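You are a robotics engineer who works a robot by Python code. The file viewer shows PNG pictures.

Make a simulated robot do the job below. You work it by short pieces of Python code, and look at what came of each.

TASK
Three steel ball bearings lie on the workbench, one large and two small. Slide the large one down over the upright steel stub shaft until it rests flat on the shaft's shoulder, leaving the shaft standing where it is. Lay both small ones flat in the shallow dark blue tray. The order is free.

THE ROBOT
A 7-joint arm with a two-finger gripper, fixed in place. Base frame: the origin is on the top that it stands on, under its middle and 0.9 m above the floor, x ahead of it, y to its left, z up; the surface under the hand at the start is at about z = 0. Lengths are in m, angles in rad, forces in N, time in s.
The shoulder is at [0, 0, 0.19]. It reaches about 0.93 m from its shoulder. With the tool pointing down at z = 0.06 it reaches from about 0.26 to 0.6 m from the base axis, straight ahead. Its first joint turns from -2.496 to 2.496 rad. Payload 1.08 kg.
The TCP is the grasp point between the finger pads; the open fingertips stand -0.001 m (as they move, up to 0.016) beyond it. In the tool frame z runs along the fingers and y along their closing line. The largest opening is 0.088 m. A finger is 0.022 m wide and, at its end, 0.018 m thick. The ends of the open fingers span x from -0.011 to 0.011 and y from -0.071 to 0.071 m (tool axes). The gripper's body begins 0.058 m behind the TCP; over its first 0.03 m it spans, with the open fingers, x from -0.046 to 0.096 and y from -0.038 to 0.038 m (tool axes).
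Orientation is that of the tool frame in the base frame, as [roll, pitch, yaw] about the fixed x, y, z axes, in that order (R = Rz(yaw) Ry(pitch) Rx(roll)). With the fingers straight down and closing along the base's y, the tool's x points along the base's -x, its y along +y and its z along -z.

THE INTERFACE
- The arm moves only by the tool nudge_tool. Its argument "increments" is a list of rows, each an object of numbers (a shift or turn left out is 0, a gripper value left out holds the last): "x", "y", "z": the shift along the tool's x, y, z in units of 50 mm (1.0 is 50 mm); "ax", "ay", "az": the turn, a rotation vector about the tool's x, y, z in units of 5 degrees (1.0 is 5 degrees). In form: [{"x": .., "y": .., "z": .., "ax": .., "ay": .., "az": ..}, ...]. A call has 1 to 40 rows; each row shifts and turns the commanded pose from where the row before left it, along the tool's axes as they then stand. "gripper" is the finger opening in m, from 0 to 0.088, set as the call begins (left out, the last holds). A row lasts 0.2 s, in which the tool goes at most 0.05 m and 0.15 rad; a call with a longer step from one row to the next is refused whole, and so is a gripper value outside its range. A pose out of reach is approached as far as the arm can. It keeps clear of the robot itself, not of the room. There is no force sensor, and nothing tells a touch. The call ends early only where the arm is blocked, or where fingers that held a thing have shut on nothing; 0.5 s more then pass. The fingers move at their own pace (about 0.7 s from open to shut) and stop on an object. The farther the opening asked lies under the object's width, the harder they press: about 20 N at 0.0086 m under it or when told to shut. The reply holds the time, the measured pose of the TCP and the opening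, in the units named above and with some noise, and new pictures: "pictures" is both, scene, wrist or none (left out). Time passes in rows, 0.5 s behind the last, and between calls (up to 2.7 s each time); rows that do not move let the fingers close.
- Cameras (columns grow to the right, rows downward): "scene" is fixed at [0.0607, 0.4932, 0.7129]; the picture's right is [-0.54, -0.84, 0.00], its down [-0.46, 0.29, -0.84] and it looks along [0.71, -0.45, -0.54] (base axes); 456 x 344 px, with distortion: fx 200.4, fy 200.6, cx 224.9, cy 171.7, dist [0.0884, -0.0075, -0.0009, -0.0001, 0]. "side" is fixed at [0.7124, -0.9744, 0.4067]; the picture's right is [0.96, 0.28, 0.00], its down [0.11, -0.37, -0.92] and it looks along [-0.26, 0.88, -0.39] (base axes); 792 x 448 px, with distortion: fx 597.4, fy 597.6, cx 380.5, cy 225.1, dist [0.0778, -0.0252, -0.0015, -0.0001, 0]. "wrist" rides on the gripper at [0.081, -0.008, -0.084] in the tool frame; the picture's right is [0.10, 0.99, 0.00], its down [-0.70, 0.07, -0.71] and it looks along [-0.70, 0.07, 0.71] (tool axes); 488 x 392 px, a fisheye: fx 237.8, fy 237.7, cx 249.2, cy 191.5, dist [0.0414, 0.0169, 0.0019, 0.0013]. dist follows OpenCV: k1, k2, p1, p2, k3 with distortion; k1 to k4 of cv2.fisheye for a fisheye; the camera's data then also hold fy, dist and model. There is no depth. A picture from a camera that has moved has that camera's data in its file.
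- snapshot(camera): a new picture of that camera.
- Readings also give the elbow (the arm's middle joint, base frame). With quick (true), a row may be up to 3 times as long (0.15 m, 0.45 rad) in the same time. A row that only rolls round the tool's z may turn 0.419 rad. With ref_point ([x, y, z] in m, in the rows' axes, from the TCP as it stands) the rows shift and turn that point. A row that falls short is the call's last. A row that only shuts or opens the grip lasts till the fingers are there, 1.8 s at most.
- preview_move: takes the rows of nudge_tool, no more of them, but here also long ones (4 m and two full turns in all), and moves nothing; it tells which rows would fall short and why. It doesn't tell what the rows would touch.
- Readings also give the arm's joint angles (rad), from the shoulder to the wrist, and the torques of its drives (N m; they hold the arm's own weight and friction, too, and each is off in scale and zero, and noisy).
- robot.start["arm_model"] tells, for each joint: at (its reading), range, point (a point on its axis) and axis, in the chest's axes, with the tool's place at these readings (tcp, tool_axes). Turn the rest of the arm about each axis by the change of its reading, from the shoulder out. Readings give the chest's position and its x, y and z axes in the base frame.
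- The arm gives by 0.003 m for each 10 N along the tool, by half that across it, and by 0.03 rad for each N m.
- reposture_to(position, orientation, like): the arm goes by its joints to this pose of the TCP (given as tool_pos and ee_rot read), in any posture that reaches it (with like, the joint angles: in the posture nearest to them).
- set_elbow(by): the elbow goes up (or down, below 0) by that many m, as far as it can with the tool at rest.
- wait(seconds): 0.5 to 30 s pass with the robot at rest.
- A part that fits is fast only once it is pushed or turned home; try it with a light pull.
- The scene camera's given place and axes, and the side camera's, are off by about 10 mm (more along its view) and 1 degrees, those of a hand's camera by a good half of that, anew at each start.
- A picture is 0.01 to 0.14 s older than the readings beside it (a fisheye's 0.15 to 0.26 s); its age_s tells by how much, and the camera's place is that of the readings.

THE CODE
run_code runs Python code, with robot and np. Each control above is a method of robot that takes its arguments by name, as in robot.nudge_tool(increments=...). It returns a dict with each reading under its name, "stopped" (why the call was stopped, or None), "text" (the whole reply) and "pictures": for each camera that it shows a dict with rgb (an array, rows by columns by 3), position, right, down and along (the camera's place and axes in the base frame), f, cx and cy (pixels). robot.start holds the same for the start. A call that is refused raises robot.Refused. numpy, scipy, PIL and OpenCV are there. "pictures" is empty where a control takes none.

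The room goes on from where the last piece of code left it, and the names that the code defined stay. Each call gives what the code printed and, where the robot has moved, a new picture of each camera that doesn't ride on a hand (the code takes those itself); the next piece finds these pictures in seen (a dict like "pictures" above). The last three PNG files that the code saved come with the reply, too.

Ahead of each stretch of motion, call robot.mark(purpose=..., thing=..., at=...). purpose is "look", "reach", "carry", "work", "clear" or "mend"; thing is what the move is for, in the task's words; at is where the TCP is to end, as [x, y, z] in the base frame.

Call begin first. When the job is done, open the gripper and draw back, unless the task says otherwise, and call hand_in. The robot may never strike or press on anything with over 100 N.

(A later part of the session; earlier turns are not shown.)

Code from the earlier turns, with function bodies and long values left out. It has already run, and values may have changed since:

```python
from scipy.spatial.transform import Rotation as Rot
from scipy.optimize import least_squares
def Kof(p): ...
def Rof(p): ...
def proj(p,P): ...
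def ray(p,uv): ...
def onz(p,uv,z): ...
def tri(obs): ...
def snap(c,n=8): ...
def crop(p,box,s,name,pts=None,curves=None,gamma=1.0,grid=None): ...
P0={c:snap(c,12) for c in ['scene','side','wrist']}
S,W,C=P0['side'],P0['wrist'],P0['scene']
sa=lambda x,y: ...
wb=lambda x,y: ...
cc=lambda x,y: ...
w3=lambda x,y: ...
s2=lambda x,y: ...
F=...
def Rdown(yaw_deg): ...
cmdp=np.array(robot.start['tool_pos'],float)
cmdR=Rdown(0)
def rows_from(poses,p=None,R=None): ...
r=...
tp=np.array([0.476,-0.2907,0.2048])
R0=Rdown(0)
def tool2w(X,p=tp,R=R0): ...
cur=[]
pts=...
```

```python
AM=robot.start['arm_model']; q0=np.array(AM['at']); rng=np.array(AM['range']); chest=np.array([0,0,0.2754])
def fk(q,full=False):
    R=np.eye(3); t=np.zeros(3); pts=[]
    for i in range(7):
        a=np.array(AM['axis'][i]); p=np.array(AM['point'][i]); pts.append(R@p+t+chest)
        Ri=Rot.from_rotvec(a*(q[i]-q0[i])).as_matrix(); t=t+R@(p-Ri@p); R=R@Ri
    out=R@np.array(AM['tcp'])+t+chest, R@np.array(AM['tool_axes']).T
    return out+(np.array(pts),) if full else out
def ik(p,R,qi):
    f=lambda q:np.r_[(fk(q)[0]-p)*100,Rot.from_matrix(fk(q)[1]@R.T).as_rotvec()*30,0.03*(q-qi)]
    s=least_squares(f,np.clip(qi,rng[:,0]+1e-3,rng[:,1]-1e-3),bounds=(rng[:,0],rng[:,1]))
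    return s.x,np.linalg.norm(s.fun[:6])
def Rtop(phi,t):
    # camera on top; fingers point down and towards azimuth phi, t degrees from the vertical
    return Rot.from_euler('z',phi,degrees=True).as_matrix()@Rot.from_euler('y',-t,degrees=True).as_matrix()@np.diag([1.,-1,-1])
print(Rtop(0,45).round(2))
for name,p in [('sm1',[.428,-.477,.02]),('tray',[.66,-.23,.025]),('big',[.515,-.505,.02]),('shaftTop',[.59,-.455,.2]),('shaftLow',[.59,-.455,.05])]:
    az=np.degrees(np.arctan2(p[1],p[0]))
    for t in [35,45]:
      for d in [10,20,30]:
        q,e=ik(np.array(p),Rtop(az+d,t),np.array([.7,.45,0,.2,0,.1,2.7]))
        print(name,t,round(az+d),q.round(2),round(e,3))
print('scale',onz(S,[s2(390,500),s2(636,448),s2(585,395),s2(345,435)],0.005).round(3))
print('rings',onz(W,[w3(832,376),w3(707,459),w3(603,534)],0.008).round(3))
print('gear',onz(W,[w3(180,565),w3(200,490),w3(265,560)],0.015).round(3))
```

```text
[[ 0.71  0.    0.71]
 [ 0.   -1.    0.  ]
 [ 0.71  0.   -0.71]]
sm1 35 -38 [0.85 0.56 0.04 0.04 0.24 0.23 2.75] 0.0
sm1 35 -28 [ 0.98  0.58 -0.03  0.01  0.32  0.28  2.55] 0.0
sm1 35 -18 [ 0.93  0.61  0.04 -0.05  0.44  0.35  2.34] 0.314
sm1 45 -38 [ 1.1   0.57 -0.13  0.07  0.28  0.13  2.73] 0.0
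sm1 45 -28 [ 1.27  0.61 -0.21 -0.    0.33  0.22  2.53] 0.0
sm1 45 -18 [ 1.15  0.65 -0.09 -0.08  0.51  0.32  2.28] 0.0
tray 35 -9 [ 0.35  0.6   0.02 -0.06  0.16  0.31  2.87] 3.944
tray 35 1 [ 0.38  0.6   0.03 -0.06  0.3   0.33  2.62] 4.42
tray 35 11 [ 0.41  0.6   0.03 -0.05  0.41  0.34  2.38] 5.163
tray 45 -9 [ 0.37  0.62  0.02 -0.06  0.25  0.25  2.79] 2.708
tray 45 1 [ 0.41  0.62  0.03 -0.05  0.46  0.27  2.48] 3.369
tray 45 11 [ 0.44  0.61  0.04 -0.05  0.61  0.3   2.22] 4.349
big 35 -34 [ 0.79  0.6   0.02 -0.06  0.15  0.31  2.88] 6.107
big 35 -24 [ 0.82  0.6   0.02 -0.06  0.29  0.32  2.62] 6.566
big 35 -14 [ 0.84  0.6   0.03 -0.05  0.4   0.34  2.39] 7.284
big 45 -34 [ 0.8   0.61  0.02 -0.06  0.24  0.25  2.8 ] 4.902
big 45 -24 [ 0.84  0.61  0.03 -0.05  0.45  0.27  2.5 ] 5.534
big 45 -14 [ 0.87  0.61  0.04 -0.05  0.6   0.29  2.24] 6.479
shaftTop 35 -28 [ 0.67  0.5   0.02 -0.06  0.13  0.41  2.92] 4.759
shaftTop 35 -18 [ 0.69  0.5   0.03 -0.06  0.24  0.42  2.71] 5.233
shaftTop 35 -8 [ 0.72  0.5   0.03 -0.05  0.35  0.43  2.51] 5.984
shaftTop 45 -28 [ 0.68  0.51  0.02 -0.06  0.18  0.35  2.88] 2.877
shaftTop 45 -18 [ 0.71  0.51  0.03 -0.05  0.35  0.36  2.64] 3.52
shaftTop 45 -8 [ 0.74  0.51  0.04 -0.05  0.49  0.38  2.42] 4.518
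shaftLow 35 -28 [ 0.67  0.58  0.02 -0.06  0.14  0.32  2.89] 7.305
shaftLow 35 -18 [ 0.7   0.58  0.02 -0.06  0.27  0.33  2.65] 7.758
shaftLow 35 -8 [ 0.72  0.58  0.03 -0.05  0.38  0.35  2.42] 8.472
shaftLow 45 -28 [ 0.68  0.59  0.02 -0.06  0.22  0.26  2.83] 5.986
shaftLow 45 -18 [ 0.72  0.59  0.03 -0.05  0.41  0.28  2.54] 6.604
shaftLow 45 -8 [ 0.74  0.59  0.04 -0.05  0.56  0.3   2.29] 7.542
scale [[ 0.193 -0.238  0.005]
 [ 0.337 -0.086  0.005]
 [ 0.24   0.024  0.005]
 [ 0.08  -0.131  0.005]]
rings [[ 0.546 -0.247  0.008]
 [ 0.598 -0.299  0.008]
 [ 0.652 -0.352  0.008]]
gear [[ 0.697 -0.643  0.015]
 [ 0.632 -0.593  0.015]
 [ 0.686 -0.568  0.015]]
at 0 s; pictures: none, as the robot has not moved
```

```python
def Rbot(phi,t): return Rtop(phi,t)@np.diag([-1.,-1,1])
for name,c in [('big',[.522,-.508,.012]),('shaftTop',[.598,-.459,.17]),('shaftLow',[.598,-.459,.04])]:
    az=np.degrees(np.arctan2(c[1],c[0]))
    for t in [50,55,60,65,70,75,80,90]:
      for d in [0,8]:
        R=Rtop(az+d,t); p=np.array(c)-0.01*R[:,2]
        best=min([ik(p,R,np.array(qi)) for qi in ([.7,.55,0,0,0.3,.1,2.7],[.7,.55,0,0,1.5,.1,1.5],[.7,.55,0,0,-.3,.1,-2.7],[.7,.55,0,0,2.7,-.1,0.3])],key=lambda a:a[1])
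        r=robot.preview_move(increments=rows_from([(p,Rbot(az+d,t))]))
        print(name,t,round(az+d),best[0].round(2),round(best[1],3),'|',r['text'][:260])
```

```text
big 50 -44 [0.77 0.62 0.02 0.12 2.86 0.04 0.26] 4.303 | every row is in reach
big 50 -36 [ 0.8   0.62  0.02 -0.06  0.25  0.21  2.82] 4.432 | every row is in reach
big 55 -44 [0.75 0.63 0.04 0.12 2.86 0.07 0.27] 3.986 | every row is in reach
big 55 -36 [ 0.81  0.63  0.02 -0.06  0.33  0.18  2.75] 4.165 | every row is in reach
big 60 -44 [ 0.79  0.64 -0.03 -0.05 -0.14  0.13 -3.  ] 3.828 | every row is in reach
big 60 -36 [ 0.83  0.64  0.02 -0.06  0.42  0.15  2.65] 4.097 | every row is in reach
big 65 -44 [ 0.77  0.65 -0.02 -0.05 -0.14  0.1  -3.  ] 3.82 | every row is in reach
big 65 -36 [0.82 0.64 0.02 0.13 2.69 0.15 0.32] 4.138 | every row is in reach
big 70 -44 [ 0.75  0.65 -0.   -0.04 -0.13  0.05 -3.  ] 4.034 | every row is in reach
big 70 -36 [0.81 0.65 0.03 0.14 2.77 0.19 0.25] 4.293 | every row is in reach
big 75 -44 [ 0.78  0.65  0.   -0.03  0.14  0.01  3.  ] 4.479 | every row is in reach
big 75 -36 [0.81 0.65 0.03 0.15 2.83 0.24 0.19] 4.687 | every row is in reach
big 80 -44 [ 0.79  0.65 -0.01 -0.01  0.13 -0.03  3.  ] 5.119 | every row is in reach
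big 80 -36 [0.8  0.65 0.03 0.17 2.86 0.28 0.16] 5.277 | every row is in reach
big 90 -44 [ 0.81  0.65 -0.03  0.01  0.12 -0.1   3.  ] 6.862 | would fall short: row 1 (row 1: joint 2 at its end (1 is at the shoulder); short by 0.01 m and 0.052 rad; no clear posture reaches the last pose from here; it does with the tool turned by [0.122, 0.14, -0.192] rad about the base axes)
big 90 -36 [ 0.8   0.65 -0.03  0.01 -0.3  -0.11 -2.88] 6.952 | would fall short: row 1 (row 1: joint 2, 5, 7 at its end (1 is at the shoulder); short by 0.012 m and 0.052 rad; no clear posture reaches the last pose from here; it does with the tool turned by [0.105, 0.157, -0.192] rad about the base axes)
shaftTop 50 -38 [ 0.52  0.52  0.11 -0.05  0.11  0.29  3.  ] 2.554 | every row is in reach
shaftTop 50 -30 [ 0.68  0.53  0.02 -0.06  0.19  0.3   2.9 ] 2.384 | every row is in reach
shaftTop 55 -38 [ 0.72  0.53 -0.03  0.14  2.86 -0.01  0.27] 1.705 | every row is in reach
shaftTop 55 -30 [ 0.68  0.54  0.02 -0.06  0.23  0.27  2.86] 1.695 | every row is in reach
shaftTop 60 -38 [ 0.69  0.54 -0.    0.13  2.86  0.02  0.27] 1.015 | every row is in reach
shaftTop 60 -30 [ 0.69  0.55  0.02 -0.06  0.29  0.24  2.81] 1.156 | every row is in reach
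shaftTop 65 -38 [0.65 0.55 0.03 0.12 2.86 0.05 0.26] 0.548 | every row is in reach
shaftTop 65 -30 [ 0.7   0.56  0.03 -0.06  0.37  0.2   2.73] 0.792 | every row is in reach
shaftTop 70 -38 [0.6  0.57 0.06 0.11 2.86 0.08 0.26] 0.339 | every row is in reach
shaftTop 70 -30 [ 0.71  0.57  0.03 -0.06  0.49  0.17  2.62] 0.641 | every row is in reach
shaftTop 75 -38 [ 0.69  0.57 -0.04 -0.05 -0.15  0.11 -3.  ] 0.245 | every row is in reach
shaftTop 75 -30 [0.73 0.56 0.03 0.13 2.53 0.15 0.5 ] 0.711 | every row is in reach
shaftTop 80 -38 [ 0.66  0.58 -0.02 -0.06 -0.14  0.07 -3.  ] 0.339 | every row is in reach
shaftTop 80 -30 [0.71 0.58 0.03 0.12 2.64 0.18 0.4 ] 0.717 | every row is in reach
shaftTop 90 -38 [ 0.68  0.6  -0.01 -0.06  0.13  0.01  3.  ] 1.157 | every row is in reach
shaftTop 90 -30 [0.69 0.6  0.03 0.12 2.8  0.25 0.27] 1.402 | every row is in reach
shaftLow 50 -38 [0.66 0.6  0.01 0.13 2.86 0.03 0.26] 5.556 | every row is in reach
shaftLow 50 -30 [ 0.68  0.6   0.02 -0.06  0.23  0.23  2.85] 5.661 | every row is in reach
shaftLow 55 -38 [0.64 0.61 0.03 0.12 2.86 0.06 0.26] 5.145 | every row is in reach
shaftLow 55 -30 [ 0.69  0.61  0.02 -0.06  0.29  0.2   2.79] 5.307 | every row is in reach
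shaftLow 60 -38 [ 0.67  0.62 -0.03 -0.05 -0.14  0.15 -3.  ] 4.919 | every row is in reach
shaftLow 60 -30 [ 0.7   0.62  0.02 -0.06  0.37  0.17  2.72] 5.13 | every row is in reach
shaftLow 65 -38 [ 0.66  0.63 -0.02 -0.06 -0.14  0.12 -3.  ] 4.817 | every row is in reach
shaftLow 65 -30 [ 0.71  0.63  0.01 -0.06  0.46  0.14  2.63] 5.161 | every row is in reach
shaftLow 70 -38 [ 0.65  0.63 -0.01 -0.06 -0.14  0.08 -3.  ] 4.893 | every row is in reach
shaftLow 70 -30 [0.7  0.63 0.02 0.13 2.73 0.17 0.3 ] 5.191 | every row is in reach
shaftLow 75 -38 [ 0.63  0.64 -0.   -0.06 -0.13  0.05 -3.  ] 5.145 | every row is in reach
shaftLow 75 -30 [0.69 0.64 0.03 0.12 2.78 0.2  0.26] 5.406 | every row is in reach
shaftLow 80 -38 [ 0.62  0.65  0.01 -0.05 -0.13  0.01 -3.  ] 5.577 | every row is in reach
shaftLow 80 -30 [0.69 0.65 0.03 0.13 2.83 0.23 0.21] 5.796 | every row is in reach
shaftLow 90 -38 [ 0.68  0.65 -0.01 -0.03  0.12 -0.06  3.  ] 6.978 | would fall short: row 1 (row 1: joint 2, 5 at its end (1 is at the shoulder); short by 0.022 m and 0.14 rad; no clear posture reaches the last pose from here; it does with the tool turned by [0.105, 0.14, -0.192] rad about the base axes)
shaftLow 90 -30 [0.68 0.65 0.04 0.15 2.86 0.31 0.18] 7.121 | would fall short: row 1 (row 1: joint 2 at its end (1 is at the shoulder); short by 0.011 m and 0.07 rad; no clear posture reaches the last pose from here; it does with the tool turned by [0.087, 0.157, -0.192] rad about the base axes)
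at 0 s; pictures: scene, side
```

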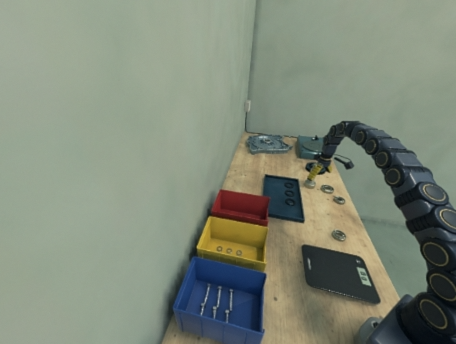

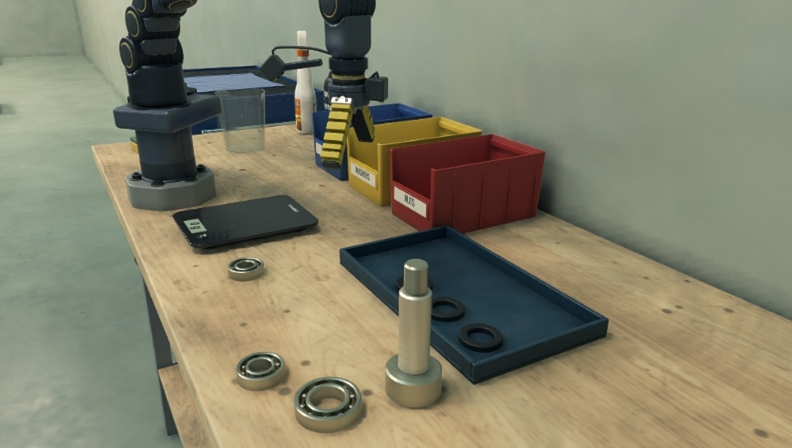

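```python
def Rgen(psi,phi,t):
    # roll psi about the vertical (tool -x heading), then tilt fingers t deg towards azimuth phi
    ax=np.array([np.sin(np.radians(phi)),-np.cos(np.radians(phi)),0])
    return Rot.from_rotvec(ax*np.radians(t)).as_matrix()@Rdown(psi)
print(np.allclose(Rgen(-20-180,-20,45),Rtop(-20,45)))
for t in [30,35,40,45,50]:
  for d in [-20,0,10,20,30]:
    sg=-1 if d>=0 else 1
    ph1=-44+d; ph2=-37.5+d
    R1=Rtop(ph1,t); R2=Rtop(ph2,t)
    b=np.array([.522,-.508,.012])-.01*R1[:,2]; s=np.array([.598,-.459,.04])-.01*R2[:,2]
    poses=[]
    for k in range(1,7):
        f=k/6; poses.append((cmdp*(1-f)+f*(b+[0,0,.1]),Rgen((ph1+sg*180)*f,ph1,t*min(1,f*1.3))))
    poses+=[(b,R1),(b+[0,0,.17],R1),(s+[0,0,.14],R2),(s,R2)]
    r=robot.preview_move(increments=rows_from(poses))
    print(t,d,r['text'][:230])
```

```text
True
30 -20 would fall short: row 6, 7, 8, 9, 10 (row 6: the arm can't take that pose from this posture; short by 0.027 m and 0.209 rad; no clear posture reaches the last pose from here; it does with the tool turned by [-0.14, -0.471, 0.192] 
30 0 would fall short: row 6, 7, 8, 9, 10 (row 6: the arm can't take that pose from this posture; short by 0.017 m and 0.244 rad; no clear posture reaches the last pose from here; it does with the tool turned by [-0.314, -0.419, 0.0] r
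30 10 would fall short: row 6, 7, 8, 9, 10 (row 6: the arm can't take that pose from this posture; short by 0.02 m and 0.297 rad; no clear posture reaches the last pose from here; it does with the tool turned by [-0.244, -0.471, 0.0] ra
30 20 would fall short: row 6, 7, 8, 9, 10 (row 6: the arm can't take that pose from this posture; short by 0.027 m and 0.401 rad; no clear posture reaches the last pose from here; it does with the tool turned by [-0.419, -0.262, -0.192
30 30 would fall short: row 6, 7, 8, 9, 10 (row 6: the arm can't take that pose from this posture; short by 0.037 m and 0.506 rad; no clear posture reaches the last pose from here; it does with the tool turned by [-0.367, -0.332, -0.192
35 -20 would fall short: row 6, 7, 8, 9, 10 (row 6: the arm can't take that pose from this posture; short by 0.008 m and 0.052 rad; no clear posture reaches the last pose from here; it does with the tool turned by [-0.157, -0.454, 0.209]
35 0 would fall short: row 7, 8, 9, 10 (row 7: joint 7 at its end (1 is at the shoulder); short by 0.095 m and 0.035 rad; no clear posture reaches the last pose from here; it does with the tool turned by [-0.157, -0.209, 0.0] rad about
35 10 would fall short: row 7, 8, 9, 10 (row 7: the arm can't take that pose from this posture; short by 0.089 m and 0.0 rad; no clear posture reaches the last pose from here; it does with the tool turned by [-0.244, -0.471, 0.0] rad ab
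35 20 would fall short: row 6, 7, 8, 9, 10 (row 6: the arm can't take that pose from this posture; short by 0.009 m and 0.122 rad; no clear posture reaches the last pose from here; it does with the tool turned by [-0.157, -0.506, 0.0] r
35 30 would fall short: row 6, 7, 8, 9, 10 (row 6: the arm can't take that pose from this posture; short by 0.021 m and 0.279 rad; no clear posture reaches the last pose from here; it does with the tool turned by [-0.349, -0.332, -0.209
40 -20 would fall short: row 7, 9, 10 (row 7: joint 2 at its end (1 is at the shoulder); short by 0.032 m and 0.0 rad; no clear posture reaches the last pose from here; it does with the tool turned by [-0.087, -0.227, 0.122] rad about th
40 0 would fall short: row 9, 10 (row 9: joint 7 at its end (1 is at the shoulder); short by 0.055 m and 0.07 rad; no clear posture reaches the last pose from here; it does with the tool turned by [-0.157, -0.209, 0.0] rad about the ba
40 10 would fall short: row 9, 10 (row 9: the arm can't take that pose from this posture; short by 0.035 m and 0.035 rad; no clear posture reaches the last pose from here; it does with the tool turned by [-0.122, -0.227, 0.0] rad about 
40 20 would fall short: row 7, 9, 10 (row 7: joint 2 at its end (1 is at the shoulder); short by 0.033 m and 0.0 rad; no clear posture reaches the last pose from here; it does with the tool turned by [-0.192, -0.14, -0.122] rad about th
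40 30 would fall short: row 6, 7, 8, 9, 10 (row 6: the arm can't take that pose from this posture; short by 0.008 m and 0.087 rad; no clear posture reaches the last pose from here; it does with the tool turned by [-0.332, -0.332, -0.244
45 -20 would fall short: row 9, 10 (row 9: the arm can't take that pose from this posture; short by 0.012 m and 0.017 rad; no clear posture reaches the last pose from here; it does with the tool turned by [-0.087, -0.209, 0.14] rad about
45 0 would fall short: row 10 (row 10: joint 7 at its end (1 is at the shoulder); short by 0.059 m and 0.017 rad; no clear posture reaches the last pose from here; it does with the tool turned by [-0.017, -0.227, 0.14] rad about the ba
45 10 would fall short: row 10 (row 10: the arm can't take that pose from this posture; short by 0.047 m and 0.0 rad; no clear posture reaches the last pose from here; it does with the tool turned by [-0.122, -0.227, 0.0] rad about the 
45 20 would fall short: row 9, 10 (row 9: the arm can't take that pose from this posture; short by 0.021 m and 0.035 rad; no clear posture reaches the last pose from here; it does with the tool turned by [-0.175, -0.14, -0.122] rad abou
45 30 would fall short: row 7, 8, 9, 10 (row 7: joint 2 at its end (1 is at the shoulder); short by 0.05 m and 0.0 rad; no clear posture reaches the last pose from here; it does with the tool turned by [-0.314, -0.332, -0.262] rad about
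50 -20 would fall short: row 10 (row 10: the arm can't take that pose from this posture; short by 0.045 m and 0.017 rad; no clear posture reaches the last pose from here; it does with the tool turned by [0.087, -0.14, 0.192] rad about th
50 0 every row is in reach
50 10 would fall short: row 10 (row 10: joint 2 at its end (1 is at the shoulder); short by 0.003 m and 0.0 rad; another posture of the arm reaches the last pose)
50 20 would fall short: row 10 (row 10: joint 2 at its end (1 is at the shoulder); short by 0.036 m and 0.017 rad; no clear posture reaches the last pose from here; it does with the tool turned by [-0.087, -0.244, 0.0] rad about the bas
50 30 would fall short: row 7, 9, 10 (row 7: joint 2 at its end (1 is at the shoulder); short by 0.03 m and 0.0 rad; no clear posture reaches the last pose from here; it does with the tool turned by [-0.14, -0.175, -0.14] rad about the
at 0 s; pictures: scene, side
```

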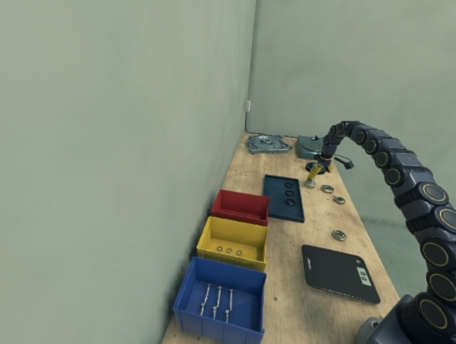

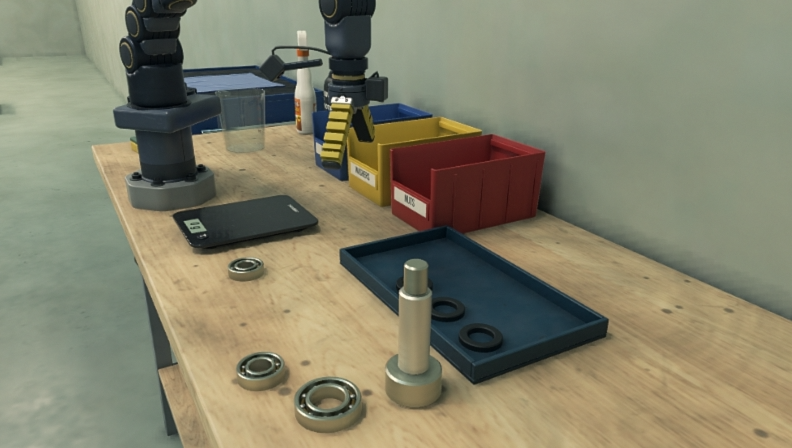

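```python
L=0.056
def rr(a,t): return Rot.from_rotvec(np.array(a,float)*t).as_matrix()
def fk(q,full=False):
    R=rr([0,0,-1],q[0]); p=np.array([0,0,0.2754]); pts=[p]
    seq=[([0,1,0],q[1],L)]*3+[([1,0,0],q[2],L)]*2+[([0,1,0],q[3],L)]*4+[([0,0,1],q[4],0.0537)]+[([0,1,0],q[5],L)]*2+[([0,1,0],q[5],0.06),([0,0,1],q[6],0.1149)]
    for a,t,l in seq:
        R=R@rr(a,t); p=p+R[:,2]*l; pts.append(p)
    return (p,R,np.array(pts)) if full else (p,R)
print(fk(q0), np.array(AM['tcp'])+chest)
print(fk(np.array(robot.start['joint angles']))[0])
for name,c in [('big',[.522,-.508,.012]),('shaftTop',[.598,-.459,.17]),('shaftLow',[.598,-.459,.04])]:
    az=np.degrees(np.arctan2(c[1],c[0]))
    for t in [45,50,55,60,65]:
      for d in [0,8,15]:
        R=Rtop(az+d,t); p=np.array(c)-0.01*R[:,2]
        a=ik(p,R,np.array([.7,.55,0,0,0.3,.1,2.7])); b=ik(p,R,np.array([.7,.55,0,0.1,1.5,.1,1.5]))
        print(name,t,d,a[0].round(2),round(a[1],2),'|',b[0].round(2),round(b[1],2))
```

```text
(array([ 0.47556574, -0.29038147,  0.20451006]), array([[-9.99999554e-01, -1.02782527e-05, -9.44797025e-04],
       [-1.05371588e-05,  9.99999962e-01,  2.74029002e-04],
       [ 9.44794173e-04,  2.74038835e-04, -9.99999516e-01]])) [ 0.476  -0.2907  0.2048]
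[ 0.4750968  -0.29132948  0.205916  ]
big 45 0 [0.57 0.61 0.14 0.03 0.23 0.14 2.94] 0.0 | [ 0.46  0.64  0.21 -0.01  0.33  0.17  2.9 ] 0.0
big 45 8 [0.79 0.6  0.02 0.04 0.36 0.14 2.68] 0.0 | [0.57 0.63 0.16 0.01 0.51 0.17 2.58] 0.0
big 45 15 [ 0.93  0.63 -0.05  0.    0.4   0.18  2.54] 0.0 | [ 0.68  0.64  0.12 -0.01  0.6   0.2   2.41] 0.0
big 50 0 [0.64 0.58 0.09 0.09 0.35 0.05 2.8 ] 0.0 | [0.46 0.61 0.21 0.06 0.55 0.09 2.63] 0.0
big 50 8 [ 0.98  0.59 -0.11  0.08  0.38  0.07  2.65] 0.0 | [0.64 0.59 0.12 0.08 0.87 0.1  2.18] 0.0
big 50 15 [ 1.13  0.63 -0.18  0.02  0.38  0.12  2.52] 0.0 | [0.7  0.61 0.1  0.06 0.93 0.14 2.03] 0.0
big 55 0 [ 0.82  0.58 -0.03  0.13  0.36 -0.02  2.78] 0.0 | [0.52 0.59 0.17 0.11 1.61 0.03 1.54] 0.0
big 55 8 [0.37 0.65 0.3  0.03 1.21 0.13 1.96] 0.0 | [0.64 0.59 0.13 0.11 1.58 0.08 1.46] 0.0
big 55 15 [ 1.24  0.65 -0.24  0.02  0.49  0.09  2.38] 0.0 | [0.77 0.59 0.07 0.09 1.41 0.11 1.53] 0.0
big 60 0 [ 0.93  0.58 -0.11  0.14  0.31 -0.07  2.84] 0.0 | [0.28 0.65 0.32 0.06 1.72 0.07 1.55] 0.0
big 60 8 [ 1.25  0.63 -0.28  0.07  0.26 -0.01  2.69] 0.0 | [0.37 0.64 0.3  0.06 1.71 0.12 1.45] 0.0
big 60 15 [ 1.26  0.65 -0.25  0.05  1.17  0.05  1.69] 0.0 | [0.51 0.63 0.24 0.07 1.65 0.16 1.37] 0.0
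big 65 0 [ 0.98  0.59 -0.14  0.14  0.24 -0.12  2.89] 0.0 | [0.29 0.65 0.31 0.08 2.4  0.09 0.87] 0.0
big 65 8 [ 1.28  0.65 -0.29  0.07 -0.06 -0.05  2.98] 0.0 | [0.36 0.65 0.3  0.08 2.09 0.14 1.08] 0.0
big 65 15 [ 1.25  0.65 -0.24  0.07  2.06  0.07  0.79] 0.0 | [0.47 0.65 0.26 0.07 1.91 0.17 1.16] 0.0
shaftTop 45 0 [ 0.38  0.56  0.19 -0.04  0.14  0.29  3.  ] 0.2 | [ 0.38  0.56  0.19 -0.04  0.14  0.29  3.  ] 0.2
shaftTop 45 8 [ 0.64  0.53  0.04 -0.    0.2   0.27  2.85] 0.0 | [ 0.51  0.56  0.13 -0.04  0.25  0.3   2.82] 0.0
shaftTop 45 15 [ 0.72  0.57  0.01 -0.07  0.29  0.33  2.73] 0.07 | [ 0.72  0.57  0.01 -0.07  0.29  0.33  2.73] 0.07
shaftTop 50 0 [0.47 0.49 0.13 0.07 0.09 0.16 3.  ] 0.0 | [ 0.23  0.56  0.29 -0.03  0.24  0.24  2.9 ] 0.0
shaftTop 50 8 [0.68 0.49 0.01 0.08 0.3  0.17 2.75] 0.0 | [0.41 0.51 0.2  0.04 0.38 0.21 2.63] 0.0
shaftTop 50 15 [ 0.82  0.51 -0.06  0.05  0.43  0.2   2.58] 0.0 | [0.54 0.52 0.13 0.04 0.51 0.23 2.45] 0.0
shaftTop 55 0 [0.46 0.47 0.14 0.12 0.16 0.09 2.91] 0.0 | [0.18 0.52 0.32 0.04 0.32 0.16 2.75] 0.0
shaftTop 55 8 [ 0.84  0.48 -0.1   0.12  0.44  0.1   2.66] 0.0 | [0.51 0.48 0.14 0.12 0.59 0.12 2.4 ] 0.0
shaftTop 55 15 [ 1.04  0.51 -0.21  0.06  0.48  0.15  2.58] 0.0 | [0.62 0.49 0.09 0.1  0.75 0.16 2.19] 0.0
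shaftTop 60 0 [0.6  0.46 0.04 0.17 0.35 0.01 2.77] 0.0 | [0.42 0.47 0.17 0.15 0.64 0.03 2.4 ] 0.0
shaftTop 60 8 [ 1.06  0.49 -0.25  0.12  0.45  0.05  2.72] 0.0 | [0.67 0.46 0.03 0.16 1.21 0.06 1.82] 0.0
shaftTop 60 15 [ 1.22  0.53 -0.32  0.05  0.44  0.12  2.61] 0.0 | [0.71 0.48 0.03 0.14 1.18 0.12 1.78] 0.0
shaftTop 65 0 [-0.06  0.65  0.49 -0.05  0.76  0.17  2.63] 0.0 | [0.22 0.49 0.31 0.14 1.57 0.05 1.43] 0.0
shaftTop 65 8 [ 1.19  0.5  -0.34  0.11  0.41  0.02  2.77] 0.0 | [0.37 0.48 0.25 0.15 1.6  0.09 1.33] 0.0
shaftTop 65 15 [ 1.33  0.57 -0.39  0.02  0.39  0.09  2.61] 0.0 | [0.58 0.48 0.13 0.16 1.59 0.13 1.32] 0.0
shaftLow 45 0 [ 0.49  0.64  0.12 -0.05  0.19  0.21  3.  ] 1.04 | [ 0.49  0.64  0.12 -0.05  0.19  0.21  3.  ] 1.04
shaftLow 45 8 [ 0.69  0.65  0.   -0.06  0.21  0.22  2.85] 0.85 | [ 0.69  0.65  0.   -0.06  0.21  0.22  2.85] 0.85
shaftLow 45 15 [ 0.72  0.65  0.01 -0.06  0.37  0.24  2.62] 1.26 | [ 0.72  0.65  0.01 -0.06  0.37  0.24  2.62] 1.26
shaftLow 50 0 [ 0.48  0.65  0.12 -0.04  0.2   0.17  3.  ] 0.13 | [ 0.48  0.65  0.12 -0.04  0.2   0.17  3.  ] 0.13
shaftLow 50 8 [ 0.69  0.65  0.   -0.04  0.29  0.18  2.77] 0.04 | [ 0.69  0.65  0.01 -0.04  0.29  0.18  2.77] 0.04
shaftLow 50 15 [ 0.72  0.65  0.01 -0.04  0.5   0.2   2.5 ] 0.5 | [ 0.72  0.65  0.01 -0.04  0.5   0.2   2.5 ] 0.5
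shaftLow 55 0 [0.52 0.61 0.09 0.04 0.3  0.07 2.87] 0.0 | [0.4  0.63 0.17 0.01 0.42 0.1  2.78] 0.0
shaftLow 55 8 [ 0.84  0.62 -0.09  0.02  0.36  0.09  2.67] 0.0 | [0.56 0.62 0.1  0.02 0.76 0.11 2.32] 0.0
shaftLow 55 15 [ 0.81  0.65 -0.05 -0.02  0.61  0.15  2.35] 0.0 | [ 0.66  0.64  0.06 -0.02  0.77  0.16  2.24] 0.0
shaftLow 60 0 [ 0.67  0.59 -0.01  0.08  0.37 -0.01  2.77] 0.0 | [0.52 0.6  0.09 0.08 1.6  0.02 1.55] 0.0
shaftLow 60 8 [ 0.99  0.63 -0.19  0.02  0.33  0.05  2.65] 0.0 | [0.69 0.6  0.01 0.07 1.48 0.06 1.57] 0.0
shaftLow 60 15 [ 0.95  0.65 -0.13 -0.    0.82  0.1   2.11] 0.0 | [0.69 0.62 0.04 0.03 1.25 0.12 1.74] 0.0
shaftLow 65 0 [ 0.8   0.6  -0.1   0.09  0.34 -0.06  2.79] 0.0 | [0.28 0.65 0.24 0.03 1.84 0.05 1.42] 0.0
shaftLow 65 8 [ 1.09  0.65 -0.25  0.03 -0.06 -0.    3.  ] 0.55 | [0.36 0.65 0.23 0.03 1.71 0.11 1.45] 0.0
shaftLow 65 15 [ 0.97  0.65 -0.14  0.02  1.4   0.08  1.52] 0.0 | [0.55 0.64 0.14 0.04 1.64 0.14 1.4 ] 0.0
at 0 s; pictures: none, as the robot has not moved
```

```python
from math import comb
cmdp=np.array([0.476,-0.2907,0.2048]); cmdR=Rdown(0)
LOG=[]
def ease(n):
    s=np.arange(1,n+1)/n
    return 0.5-0.5*np.cos(np.pi*s)
def bez(P,s):
    P=np.array(P,float); n=len(P)-1
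    return sum(comb(n,i)*(1-s)**(n-i)*s**i*P[i] for i in range(n+1))
def slerp(A,B,s): return A@Rot.from_rotvec(Rot.from_matrix(A.T@B).as_rotvec()*s).as_matrix()
def path(ctrl,Rf,n):
    if Rf is None: Rf=cmdR.copy()
    A=cmdR.copy()
    f=Rf if callable(Rf) else (lambda s:slerp(A,Rf,s))
    return [(bez([cmdp]+list(ctrl),s),f(s)) for s in ease(n)]
def check(poses):
    rows=rows_from(poses)
    print('max step',round(max(np.linalg.norm([r['x'],r['y'],r['z']]) for r in rows)*.05,4),'max turn',round(np.radians(5*max(np.linalg.norm([r['ax'],r['ay'],r['az']]) for r in rows)),3),robot.preview_move(increments=rows)['text'])
def go(poses,gripper=None):
    global cmdp,cmdR,last
    kw={} if gripper is None else dict(gripper=gripper)
    r=robot.nudge_tool(increments=rows_from(poses),**kw)
    cmdp=np.array(poses[-1][0],float); cmdR=poses[-1][1].copy(); last=r
    Rm=Rot.from_euler('xyz',r['ee_rot']).as_matrix()
    print(r['text']); print('stopped',r['stopped'],'cmd',cmdp.round(4),'err mm',((np.array(r['tool_pos'])-cmdp)*1000).round(1),'rot err deg',np.degrees(Rot.from_matrix(Rm@cmdR.T).as_rotvec()).round(2))
    LOG.append((cmdp.copy(),cmdR.copy(),r))
    return r
VIEWS=[dict(P0,p=np.array(robot.start['tool_pos']),R=Rot.from_euler('xyz',robot.start['ee_rot']).as_matrix(),cp=cmdp.copy(),cR=cmdR.copy(),g=.088)]
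def view(n=8):
    v={c:snap(c,n) for c in ['scene','side','wrist']}
    v.update(p=np.array(last['tool_pos']),R=Rot.from_euler('xyz',last['ee_rot']).as_matrix(),cp=cmdp.copy(),cR=cmdR.copy(),g=last['gripper_width'])
    VIEWS.append(v); print('view',len(VIEWS)-1); return v
tgt=np.array([.297,-.258,.075])
ps=path([[.34,-.265,.19],[.297,-.258,.14],tgt],Rdown(-45),12)
check(ps)
robot.mark(purpose='reach',thing='small ball bearing near the scale',at=[.297,-.258,.019])
go(ps,gripper=.066)
v=view()
crop(v['wrist'],(0,0,488,392),3,'a.png',grid=20)
crop(v['side'],(150,110,350,300),6,'b.png',grid=10)
```

```text
max step 0.0331 max turn 0.102 every row is in reach
t: 2.8
tool_pos: [0.2966, -0.2584, 0.0746]
ee_rot: [3.14, -0.004, 2.354]
gripper_width: 0.067
joint angles: [0.717, 0.279, -0.002, 0.466, 0.007, 0.148, 0.065]
joint torques: [-0.76, -8.57, -0.47, -2.32, 0.12, -0.24, -0.05]
elbow: [0.2417, -0.2115, 0.4611]
joints allow a turn about the tool's z of: [3.491, -3.665]
chest position: [-0.0, -0.0001, 0.2754]
chest axes: [[1.0, 0.0, 0.0], [0.0, 1.0, 0.0], [0.0, 0.0, 1.0]]
stopped None cmd [ 0.297 -0.258  0.075] err mm [-0.4 -0.4 -0.4] rot err deg [ 0.23  0.1  -0.13]
view 1
at 3 s; pictures: scene, side, a.png, b.png
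```

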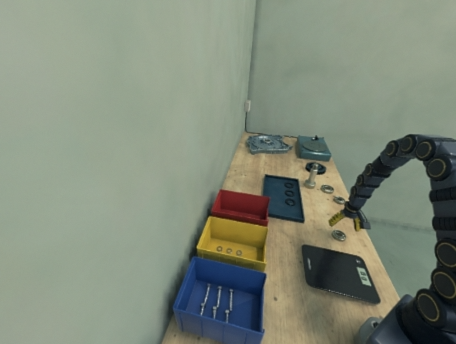

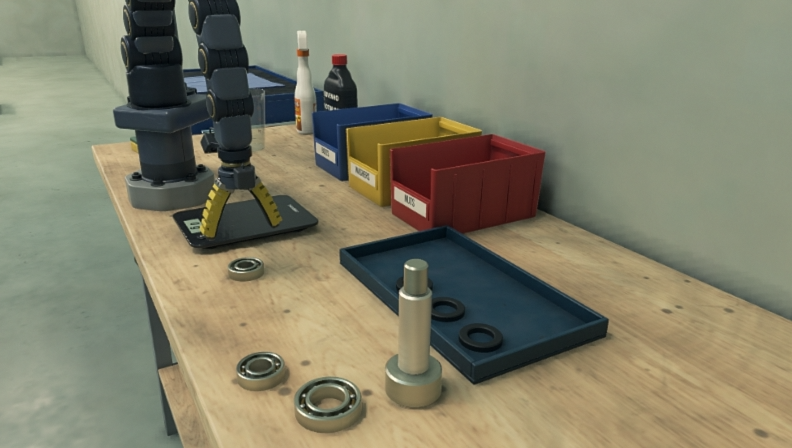

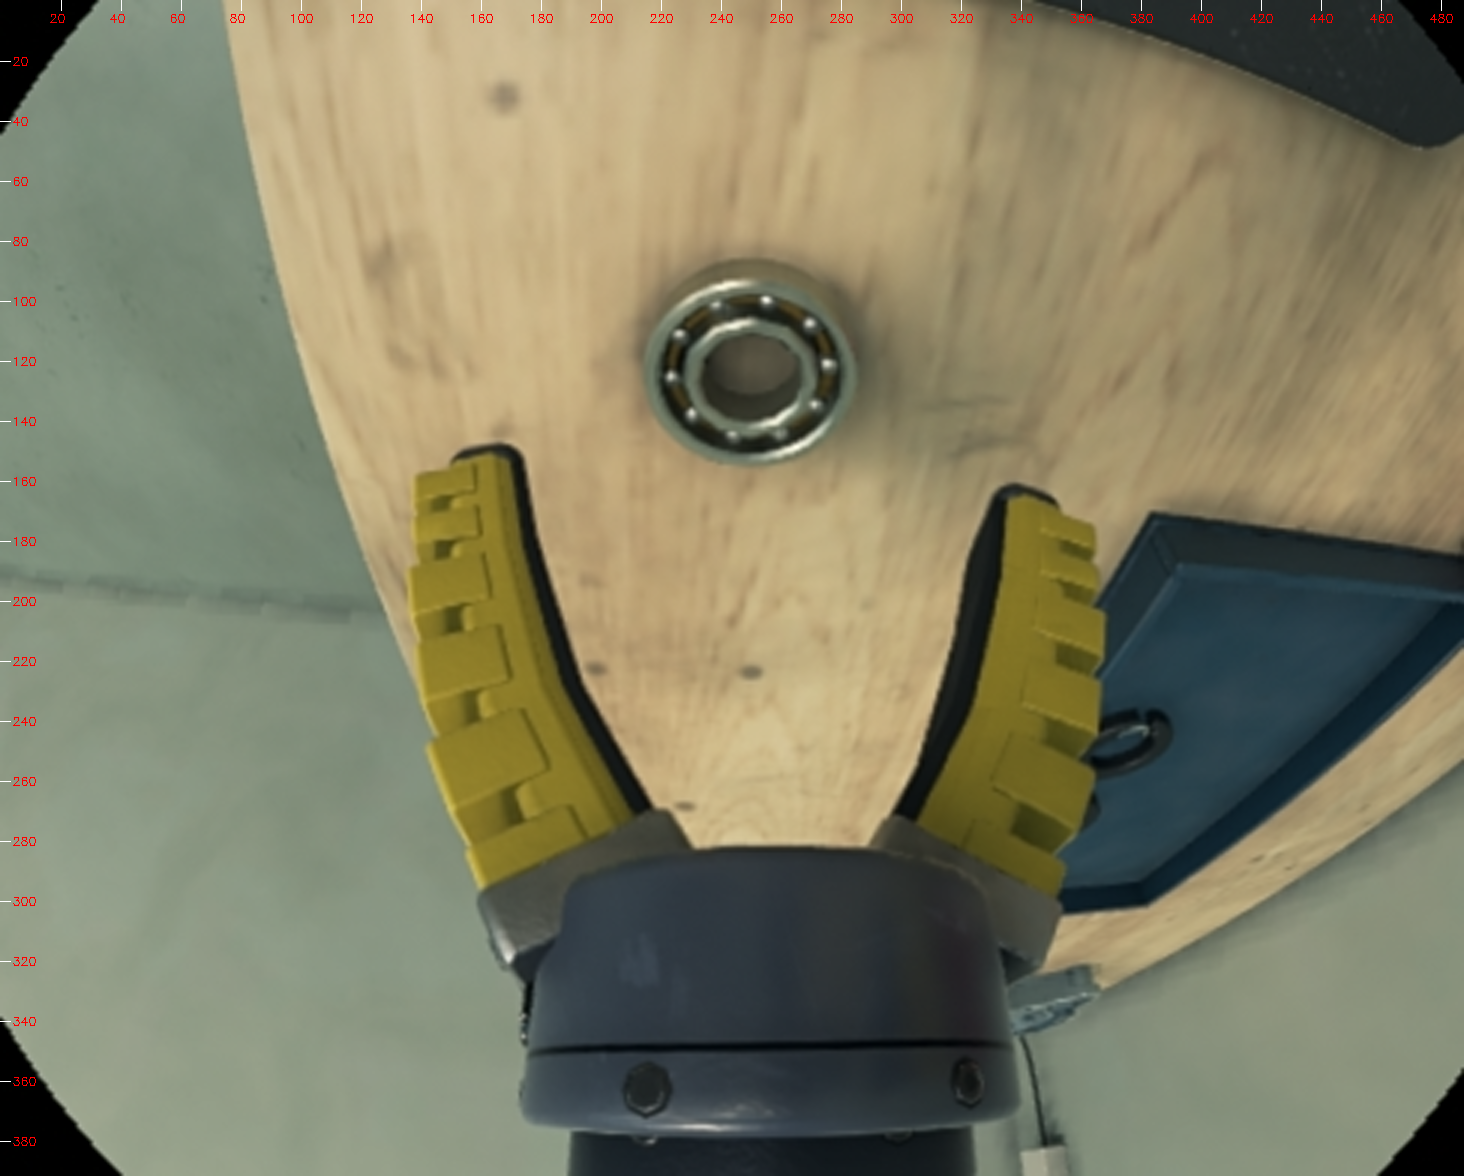

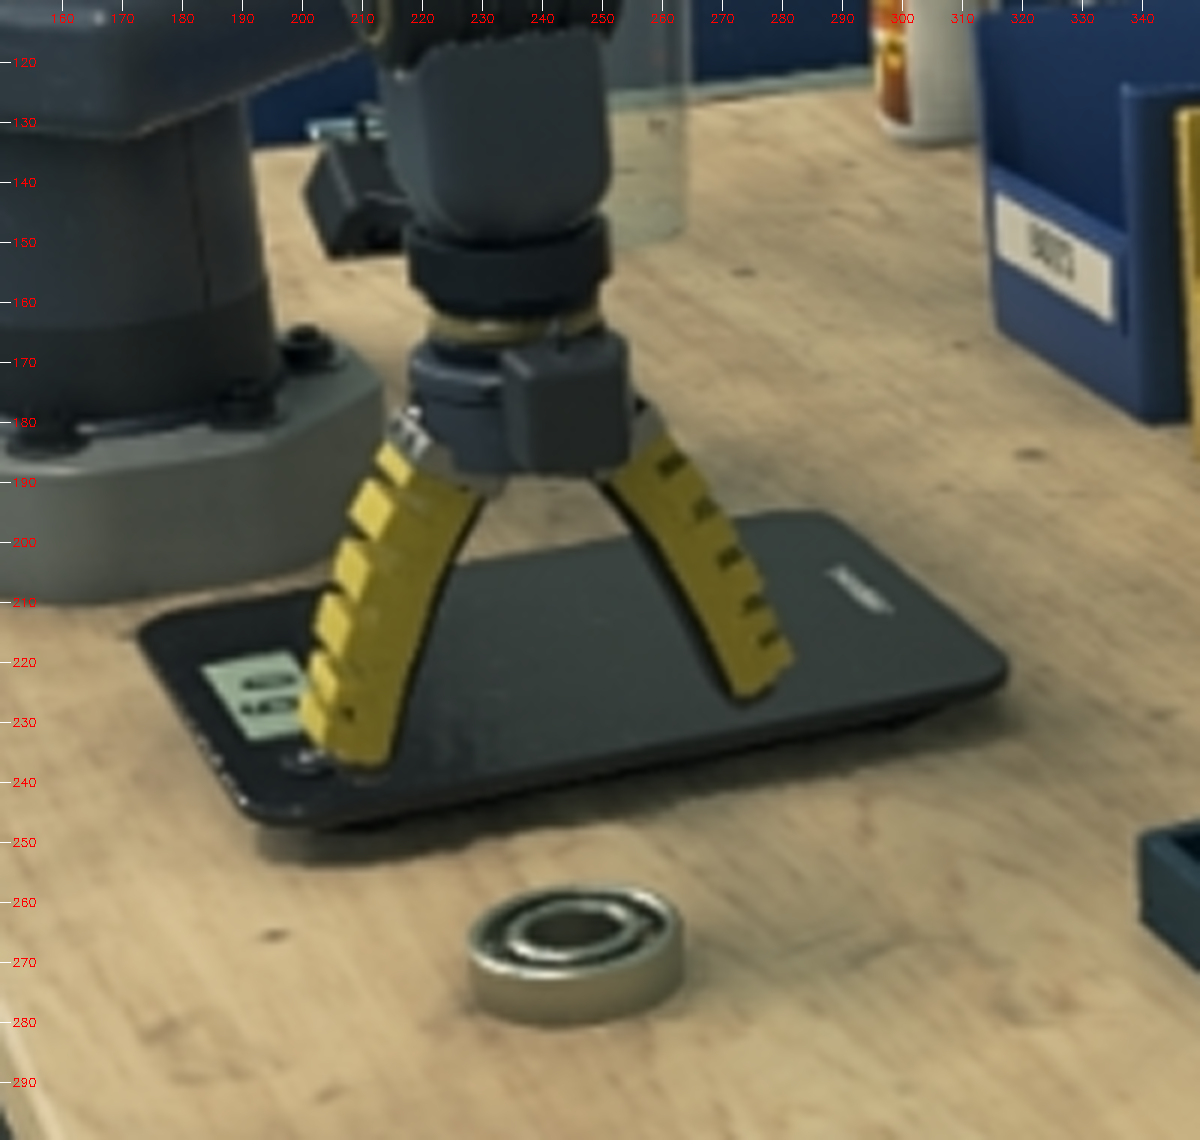

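```python
from scipy import ndimage as ndi
def blob(p,uv,r=7):
    g=p['rgbf'].mean(2); u,v=uv
    for _ in range(3):
        x0,y0=int(round(u)),int(round(v)); ys,xs=np.mgrid[max(0,y0-r):min(g.shape[0],y0+r+1),max(0,x0-r):min(g.shape[1],x0+r+1)]
        pa=g[ys,xs]; bg=np.percentile(pa,70); c=ndi.map_coordinates(g,[[v],[u]],order=1)[0]
        w=np.clip((bg-pa)/(bg-c+1e-6)-0.35,0,0.5); lab,n=ndi.label(w>0); l=lab[y0-ys[0,0],x0-xs[0,0]]
        if l==0: return np.array(uv)
        w=w*(lab==l); u,v=(w*xs).sum()/w.sum(),(w*ys).sum()/w.sum()
    return np.array([u,v]) if np.hypot(u-uv[0],v-uv[1])<1.5 else np.array(uv)
Rs=Rot.from_euler('xyz',robot.start['ee_rot']).as_matrix()
v=VIEWS[1]
print('mount',Rs.T@(W['position']-robot.start['tool_pos']),v['R'].T@(v['wrist']['position']-v['p']))
print((Rof(W)@Rs).round(4),(Rof(v['wrist'])@v['R']).round(4))
print(fk(np.array(last['joint angles']))[0],last['tool_pos'],last['ee_rot'])
crop(v['scene'],(280,150,380,260),10,'c.png',grid=10)
crop(v['side'],(330,215,792,448),3,'b.png',grid=20)
```

```text
mount [ 0.08319311 -0.01151408 -0.08491845] [ 0.0814302  -0.00902112 -0.08608945]
[[ 1.044e-01  9.945e-01  8.000e-04]
 [-7.018e-01  7.420e-02 -7.086e-01]
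 [-7.048e-01  7.340e-02  7.056e-01]] [[ 1.037e-01  9.946e-01  5.000e-04]
 [-7.007e-01  7.350e-02 -7.097e-01]
 [-7.058e-01  7.330e-02  7.045e-01]]
[ 0.29681068 -0.25797046  0.07536097] [0.2966, -0.2584, 0.0746] [3.14, -0.004, 2.354]
at 3 s; pictures: c.png, b.png
```

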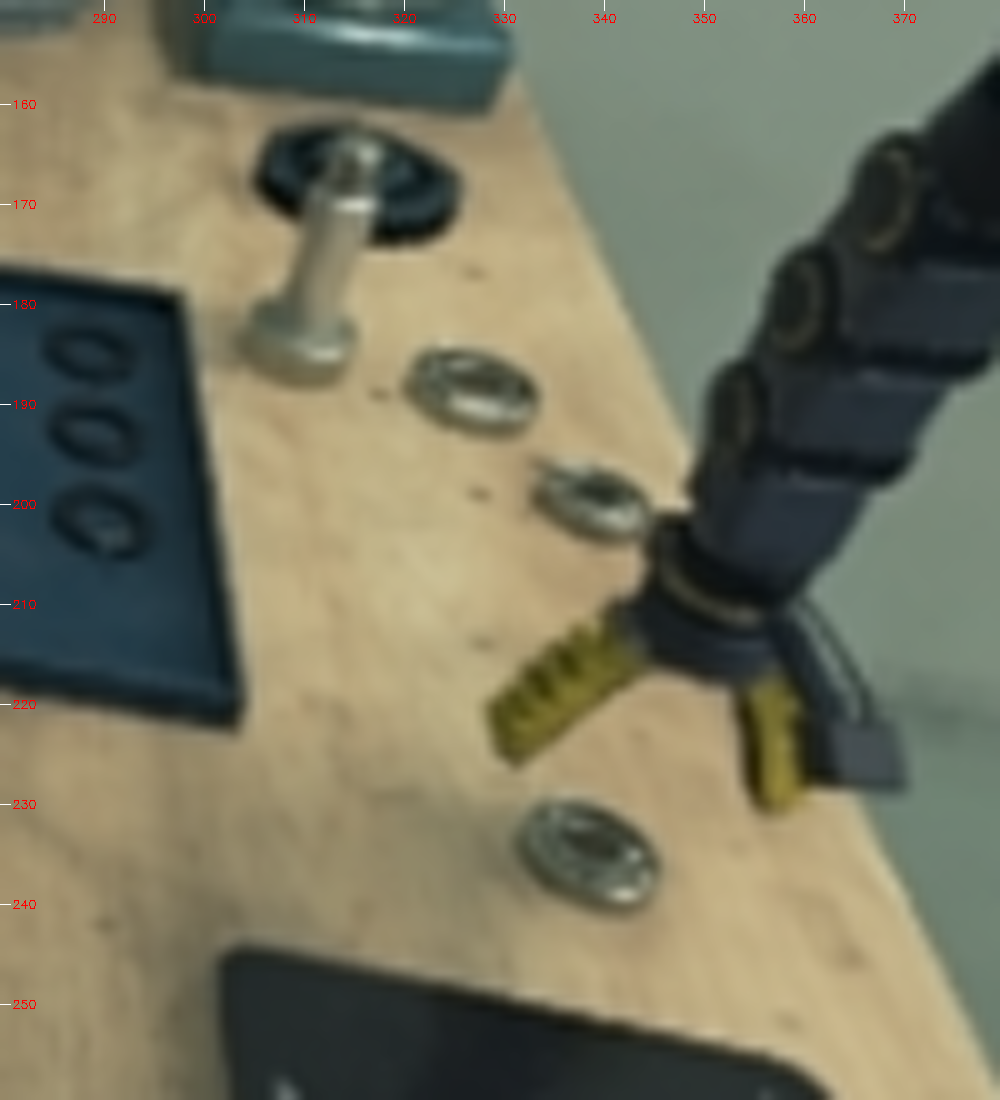

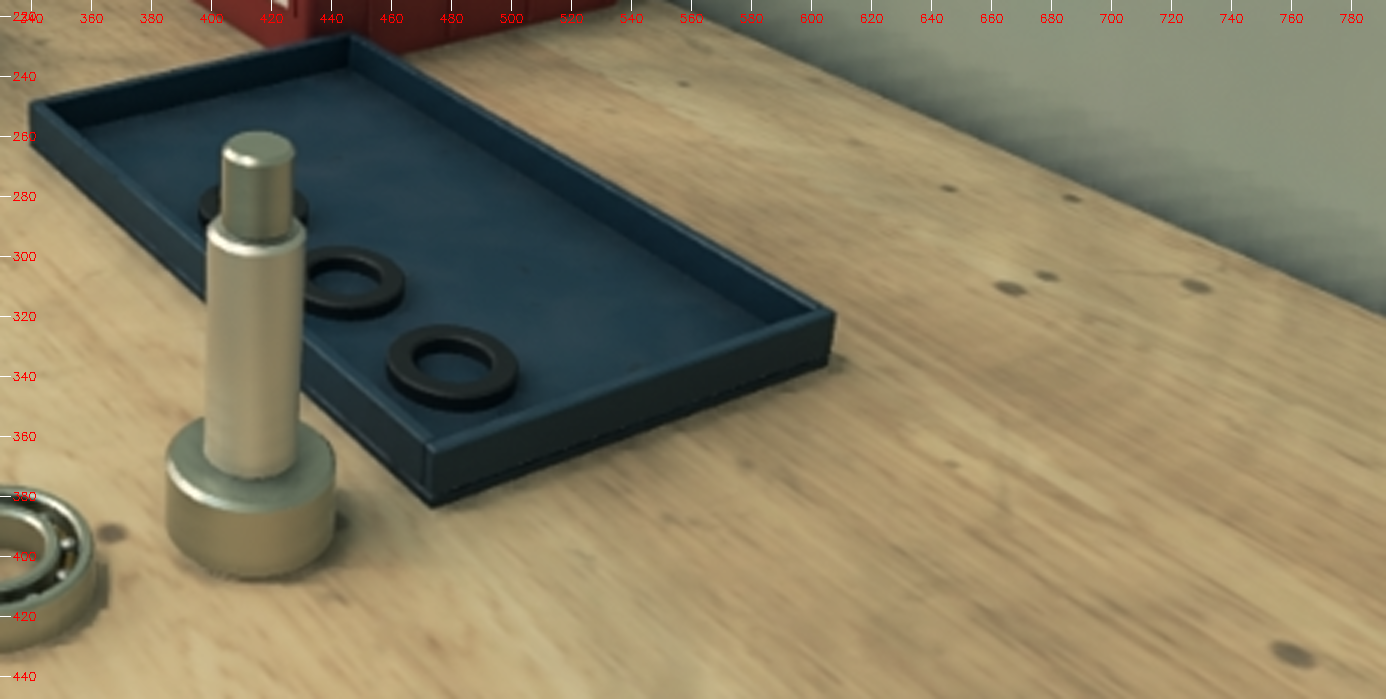

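```python
from scipy.linalg import polar
MR0=polar((Rof(W)@Rs+Rof(VIEWS[1]['wrist'])@VIEWS[1]['R'])/2)[0]; Mp0=np.array([.081,-.008,-.084])
def toolprior(v):
    Rc=polar(Rof(v['wrist']).T@MR0)[0]
    R=Rot.from_matrix([v['R'],Rc]).mean().as_matrix()
    pc=v['wrist']['position']-R@Mp0
    return (v['p']+pc+v['cp'])/3,R
def setcam(p,pos,Rm):
    q=dict(p); q['position']=pos; q['right'],q['down'],q['along']=Rm; return q
sb=lambda x,y:(330+(x+.5)/3-.5,215+(y+.5)/3-.5)
s6=lambda x,y:(150+(x+.5)/6-.5,110+(y+.5)/6-.5)
c1=lambda x,y:(280+(x+.5)/10-.5,150+(y+.5)/10-.5)
OBS=[] # name, cam, view, uv, sigma
def ob(n,c,vi,uv,s=.6,b=False):
    OBS.append((n,c,vi,blob(VIEWS[vi][c],uv,4 if c=='scene' else 8) if b else np.array(uv,float),.3 if b else s))
cn=lambda p:'side' if p is S else 'wrist' if p is W else 'scene'
for k,o in F.items():
    for p,uv in o: ob(k,cn(p),0,uv,1.0 if 'tray' in k else .6,k in('spotA','spotB','spotE') or (k=='spotD' and p is not W))
ob('spotD','wrist',1,w3(751,672),b=True); ob('spotE','wrist',1,w3(595,668),b=True); ob('spotA','wrist',1,w3(685,806),b=True)
ob('spotF','wrist',1,w3(505,96),b=True); ob('spotF','side',1,s6(273,936),b=True)
ob('sm2','wrist',1,w3(751,373))
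ob('trayNearBaseL','wrist',1,w3(1177,563),1.5)
ob('spotG','side',1,sb(1010,288),b=True); ob('spotG','wrist',0,w3(809,746),b=True)
ob('spotH','side',1,sb(1046,276),b=True); ob('spotH','wrist',0,w3(825,756),b=True)
ob('spotI','side',1,sb(1195,286),b=True); ob('spotI','wrist',0,w3(822,790),b=True)
ob('spotJ','side',1,sb(949,188),b=True); ob('spotJ','wrist',0,w3(927,739),b=True)
ob('spotK','side',1,sb(683,84),b=True); ob('spotK','wrist',0,w3(1041,550),b=True)
ob('spotL','side',1,s6(1030,454),b=True); ob('spotL','scene',0,w3(826,896),b=True)
ob('top','scene',1,c1(355,143),.8)
# tool-fixed points: (view, cam, uv, sigma, tool xyz prior, prior sd)
s8=lambda x,y:(245+(x+.5)/8-.5,(y+.5)/8-.5)
TOBS=[(0,'side',s8(826,604),.6,'ring'),(1,'side',s6(512,319),.6,'ring'),(0,'scene',cc(753,72),.8,'ring'),(1,'scene',c1(712,582),.8,'ring')]
TP={'ring':(np.array([0,0,-.09]),np.array([1e-5,1e-5,.01]))}
ZP={'big':(.015,.002),'sm1':(.012,.002),'sm2':(.012,.002)}
PTS={}
def BA(verbose=True):
    global CAL,PTS
    names=sorted({o[0] for o in OBS}); nv=len(VIEWS); pri=[toolprior(v) for v in VIEWS]; tn=sorted(TP)
    X0=[]
    for n in names:
        os_=[o for o in OBS if o[0]==n]
        X0.append(PTS[n] if n in PTS else (onz(VIEWS[os_[0][2]][os_[0][1]],os_[0][3],0)[0] if n.startswith('spot') else tri([(VIEWS[o[2]][o[1]],o[3]) for o in os_])[0]))
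    def unpack(x):
        cal={}
        for i,c in enumerate(['side','scene']):
            p=P0[c]; cal[c]=setcam(p,p['position']+x[6*i:6*i+3],polar(Rof(p))[0]@Rot.from_rotvec(x[6*i+3:6*i+6]).as_matrix().T)
        cal['Mp']=Mp0+x[12:15]; cal['MR']=MR0@Rot.from_rotvec(x[15:18]).as_matrix().T
        cal['tool']=[(pri[i][0]+x[18+6*i:21+6*i],Rot.from_rotvec(x[21+6*i:24+6*i]).as_matrix()@pri[i][1]) for i in range(nv)]
        cal['wrist']=[setcam(VIEWS[i]['wrist'],p+R@cal['Mp'],cal['MR']@R.T) for i,(p,R) in enumerate(cal['tool'])]
        Y=x[18+6*nv:].reshape(-1,3)
        return cal,dict(zip(names,Y[:len(names)])),dict(zip(tn,Y[len(names):]))
    groups={}
    for j,o in enumerate(OBS): groups.setdefault((o[1],o[2] if o[1]=='wrist' else 0),[]).append(j)
    UV=np.array([o[3] for o in OBS]); SG=np.array([o[4] for o in OBS])[:,None]
    def res(x,raw=False):
        cal,X,T=unpack(x); E=np.zeros((len(OBS),2))
        for (c,vi),js in groups.items():
            E[js]=proj(cal[c][vi] if c=='wrist' else cal[c],[X[OBS[j][0]] for j in js])-UV[js]
        ET=[proj(cal[c][vi] if c=='wrist' else cal[c],cal['tool'][vi][0]+cal['tool'][vi][1]@(T[n.lstrip('-')]*([1,-1,1] if n[0]=='-' else 1)))[0]-uv for vi,c,uv,s,n in TOBS]
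        if raw: return E,ET
        r=[(E/SG).ravel()]+[e/t[3] for e,t in zip(ET,TOBS)]
        r+=[x[0:3]/.01,x[3:6]/.012,x[6:9]/.01,x[9:12]/.012,x[12:15]/.004,x[15:18]/.007]
        for i in range(nv): r+=[x[18+6*i:21+6*i]/.0005,x[21+6*i:24+6*i]/.0015]
        for n in names:
            if n.startswith('spot'): r.append([X[n][2]/.0002])
            elif n in ZP: r.append([(X[n][2]-ZP[n][0])/ZP[n][1]])
        for n in tn: r.append((T[n]-TP[n][0])/TP[n][1])
        return np.concatenate(r)
    x0=np.r_[np.zeros(18+6*nv),np.ravel(X0),np.ravel([TP[n][0] for n in tn])]
    s=least_squares(res,x0,x_scale=.001); s=least_squares(res,s.x,x_scale=.001,loss='soft_l1',f_scale=2)
    CAL,PTS,T=unpack(s.x); CAL['T']=T; sd=np.sqrt(np.diag(np.linalg.inv(s.jac.T@s.jac)))
    print('cost',round(s.cost,1),'n',len(s.fun)-len(s.x))
    for i,c in enumerate(['side','scene','mount']): print(c,(s.x[6*i:6*i+3]*1e3).round(1),np.degrees(s.x[6*i+3:6*i+6]).round(2),'sd',(sd[6*i:6*i+3]*1e3).round(1),np.degrees(sd[6*i+3:6*i+6]).round(2))
    E,ET=res(s.x,True)
    print('big residuals',[(o[0],o[1],o[2],e.round(1)) for o,e in zip(OBS,E) if np.abs(e).max()>3*o[4]][:20],np.round(ET,1).tolist(),{k:t.round(4) for k,t in T.items()})
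    if verbose:
        for n in names:
            if not n.startswith('spot'): print(n,PTS[n].round(4))
BA()
```

```text
cost 290.0 n 71
side [1.2 3.8 0.6] [ 0.38 -0.05 -0.14] sd [3.4 3.9 2.4] [0.1  0.09 0.23]
scene [  0.9 -14.7   3.6] [-0.44  0.62  0.29] sd [5.1 5.9 6.6] [0.33 0.33 0.25]
mount [-1.9 -2.7 -6.4] [-0.74  0.04  0.25] sd [1.1 1.3 1.2] [0.24 0.17 0.24]
big residuals [('spotK', 'side', 1, array([-0.3, 10.1])), ('spotK', 'wrist', 0, array([ 0.4, 31. ]))] [[0.3, 0.5], [-0.4, -0.6], [-0.7, 0.3], [1.0, 0.1]] {'ring': array([ 0.    ,  0.    , -0.0939])}
big [ 0.5242 -0.5106  0.0133]
sm1 [ 0.4343 -0.48    0.0131]
sm2 [ 0.2999 -0.2615  0.0131]
top [ 0.6006 -0.4575  0.1496]
trayFarL [ 0.6607 -0.429   0.0228]
trayFarR [ 0.8012 -0.2896  0.0249]
trayNearBaseL [ 0.4228 -0.1952  0.0251]
trayNearR [ 0.5645 -0.0498  0.0248]
at 3 s; pictures: none, as the robot has not moved
```

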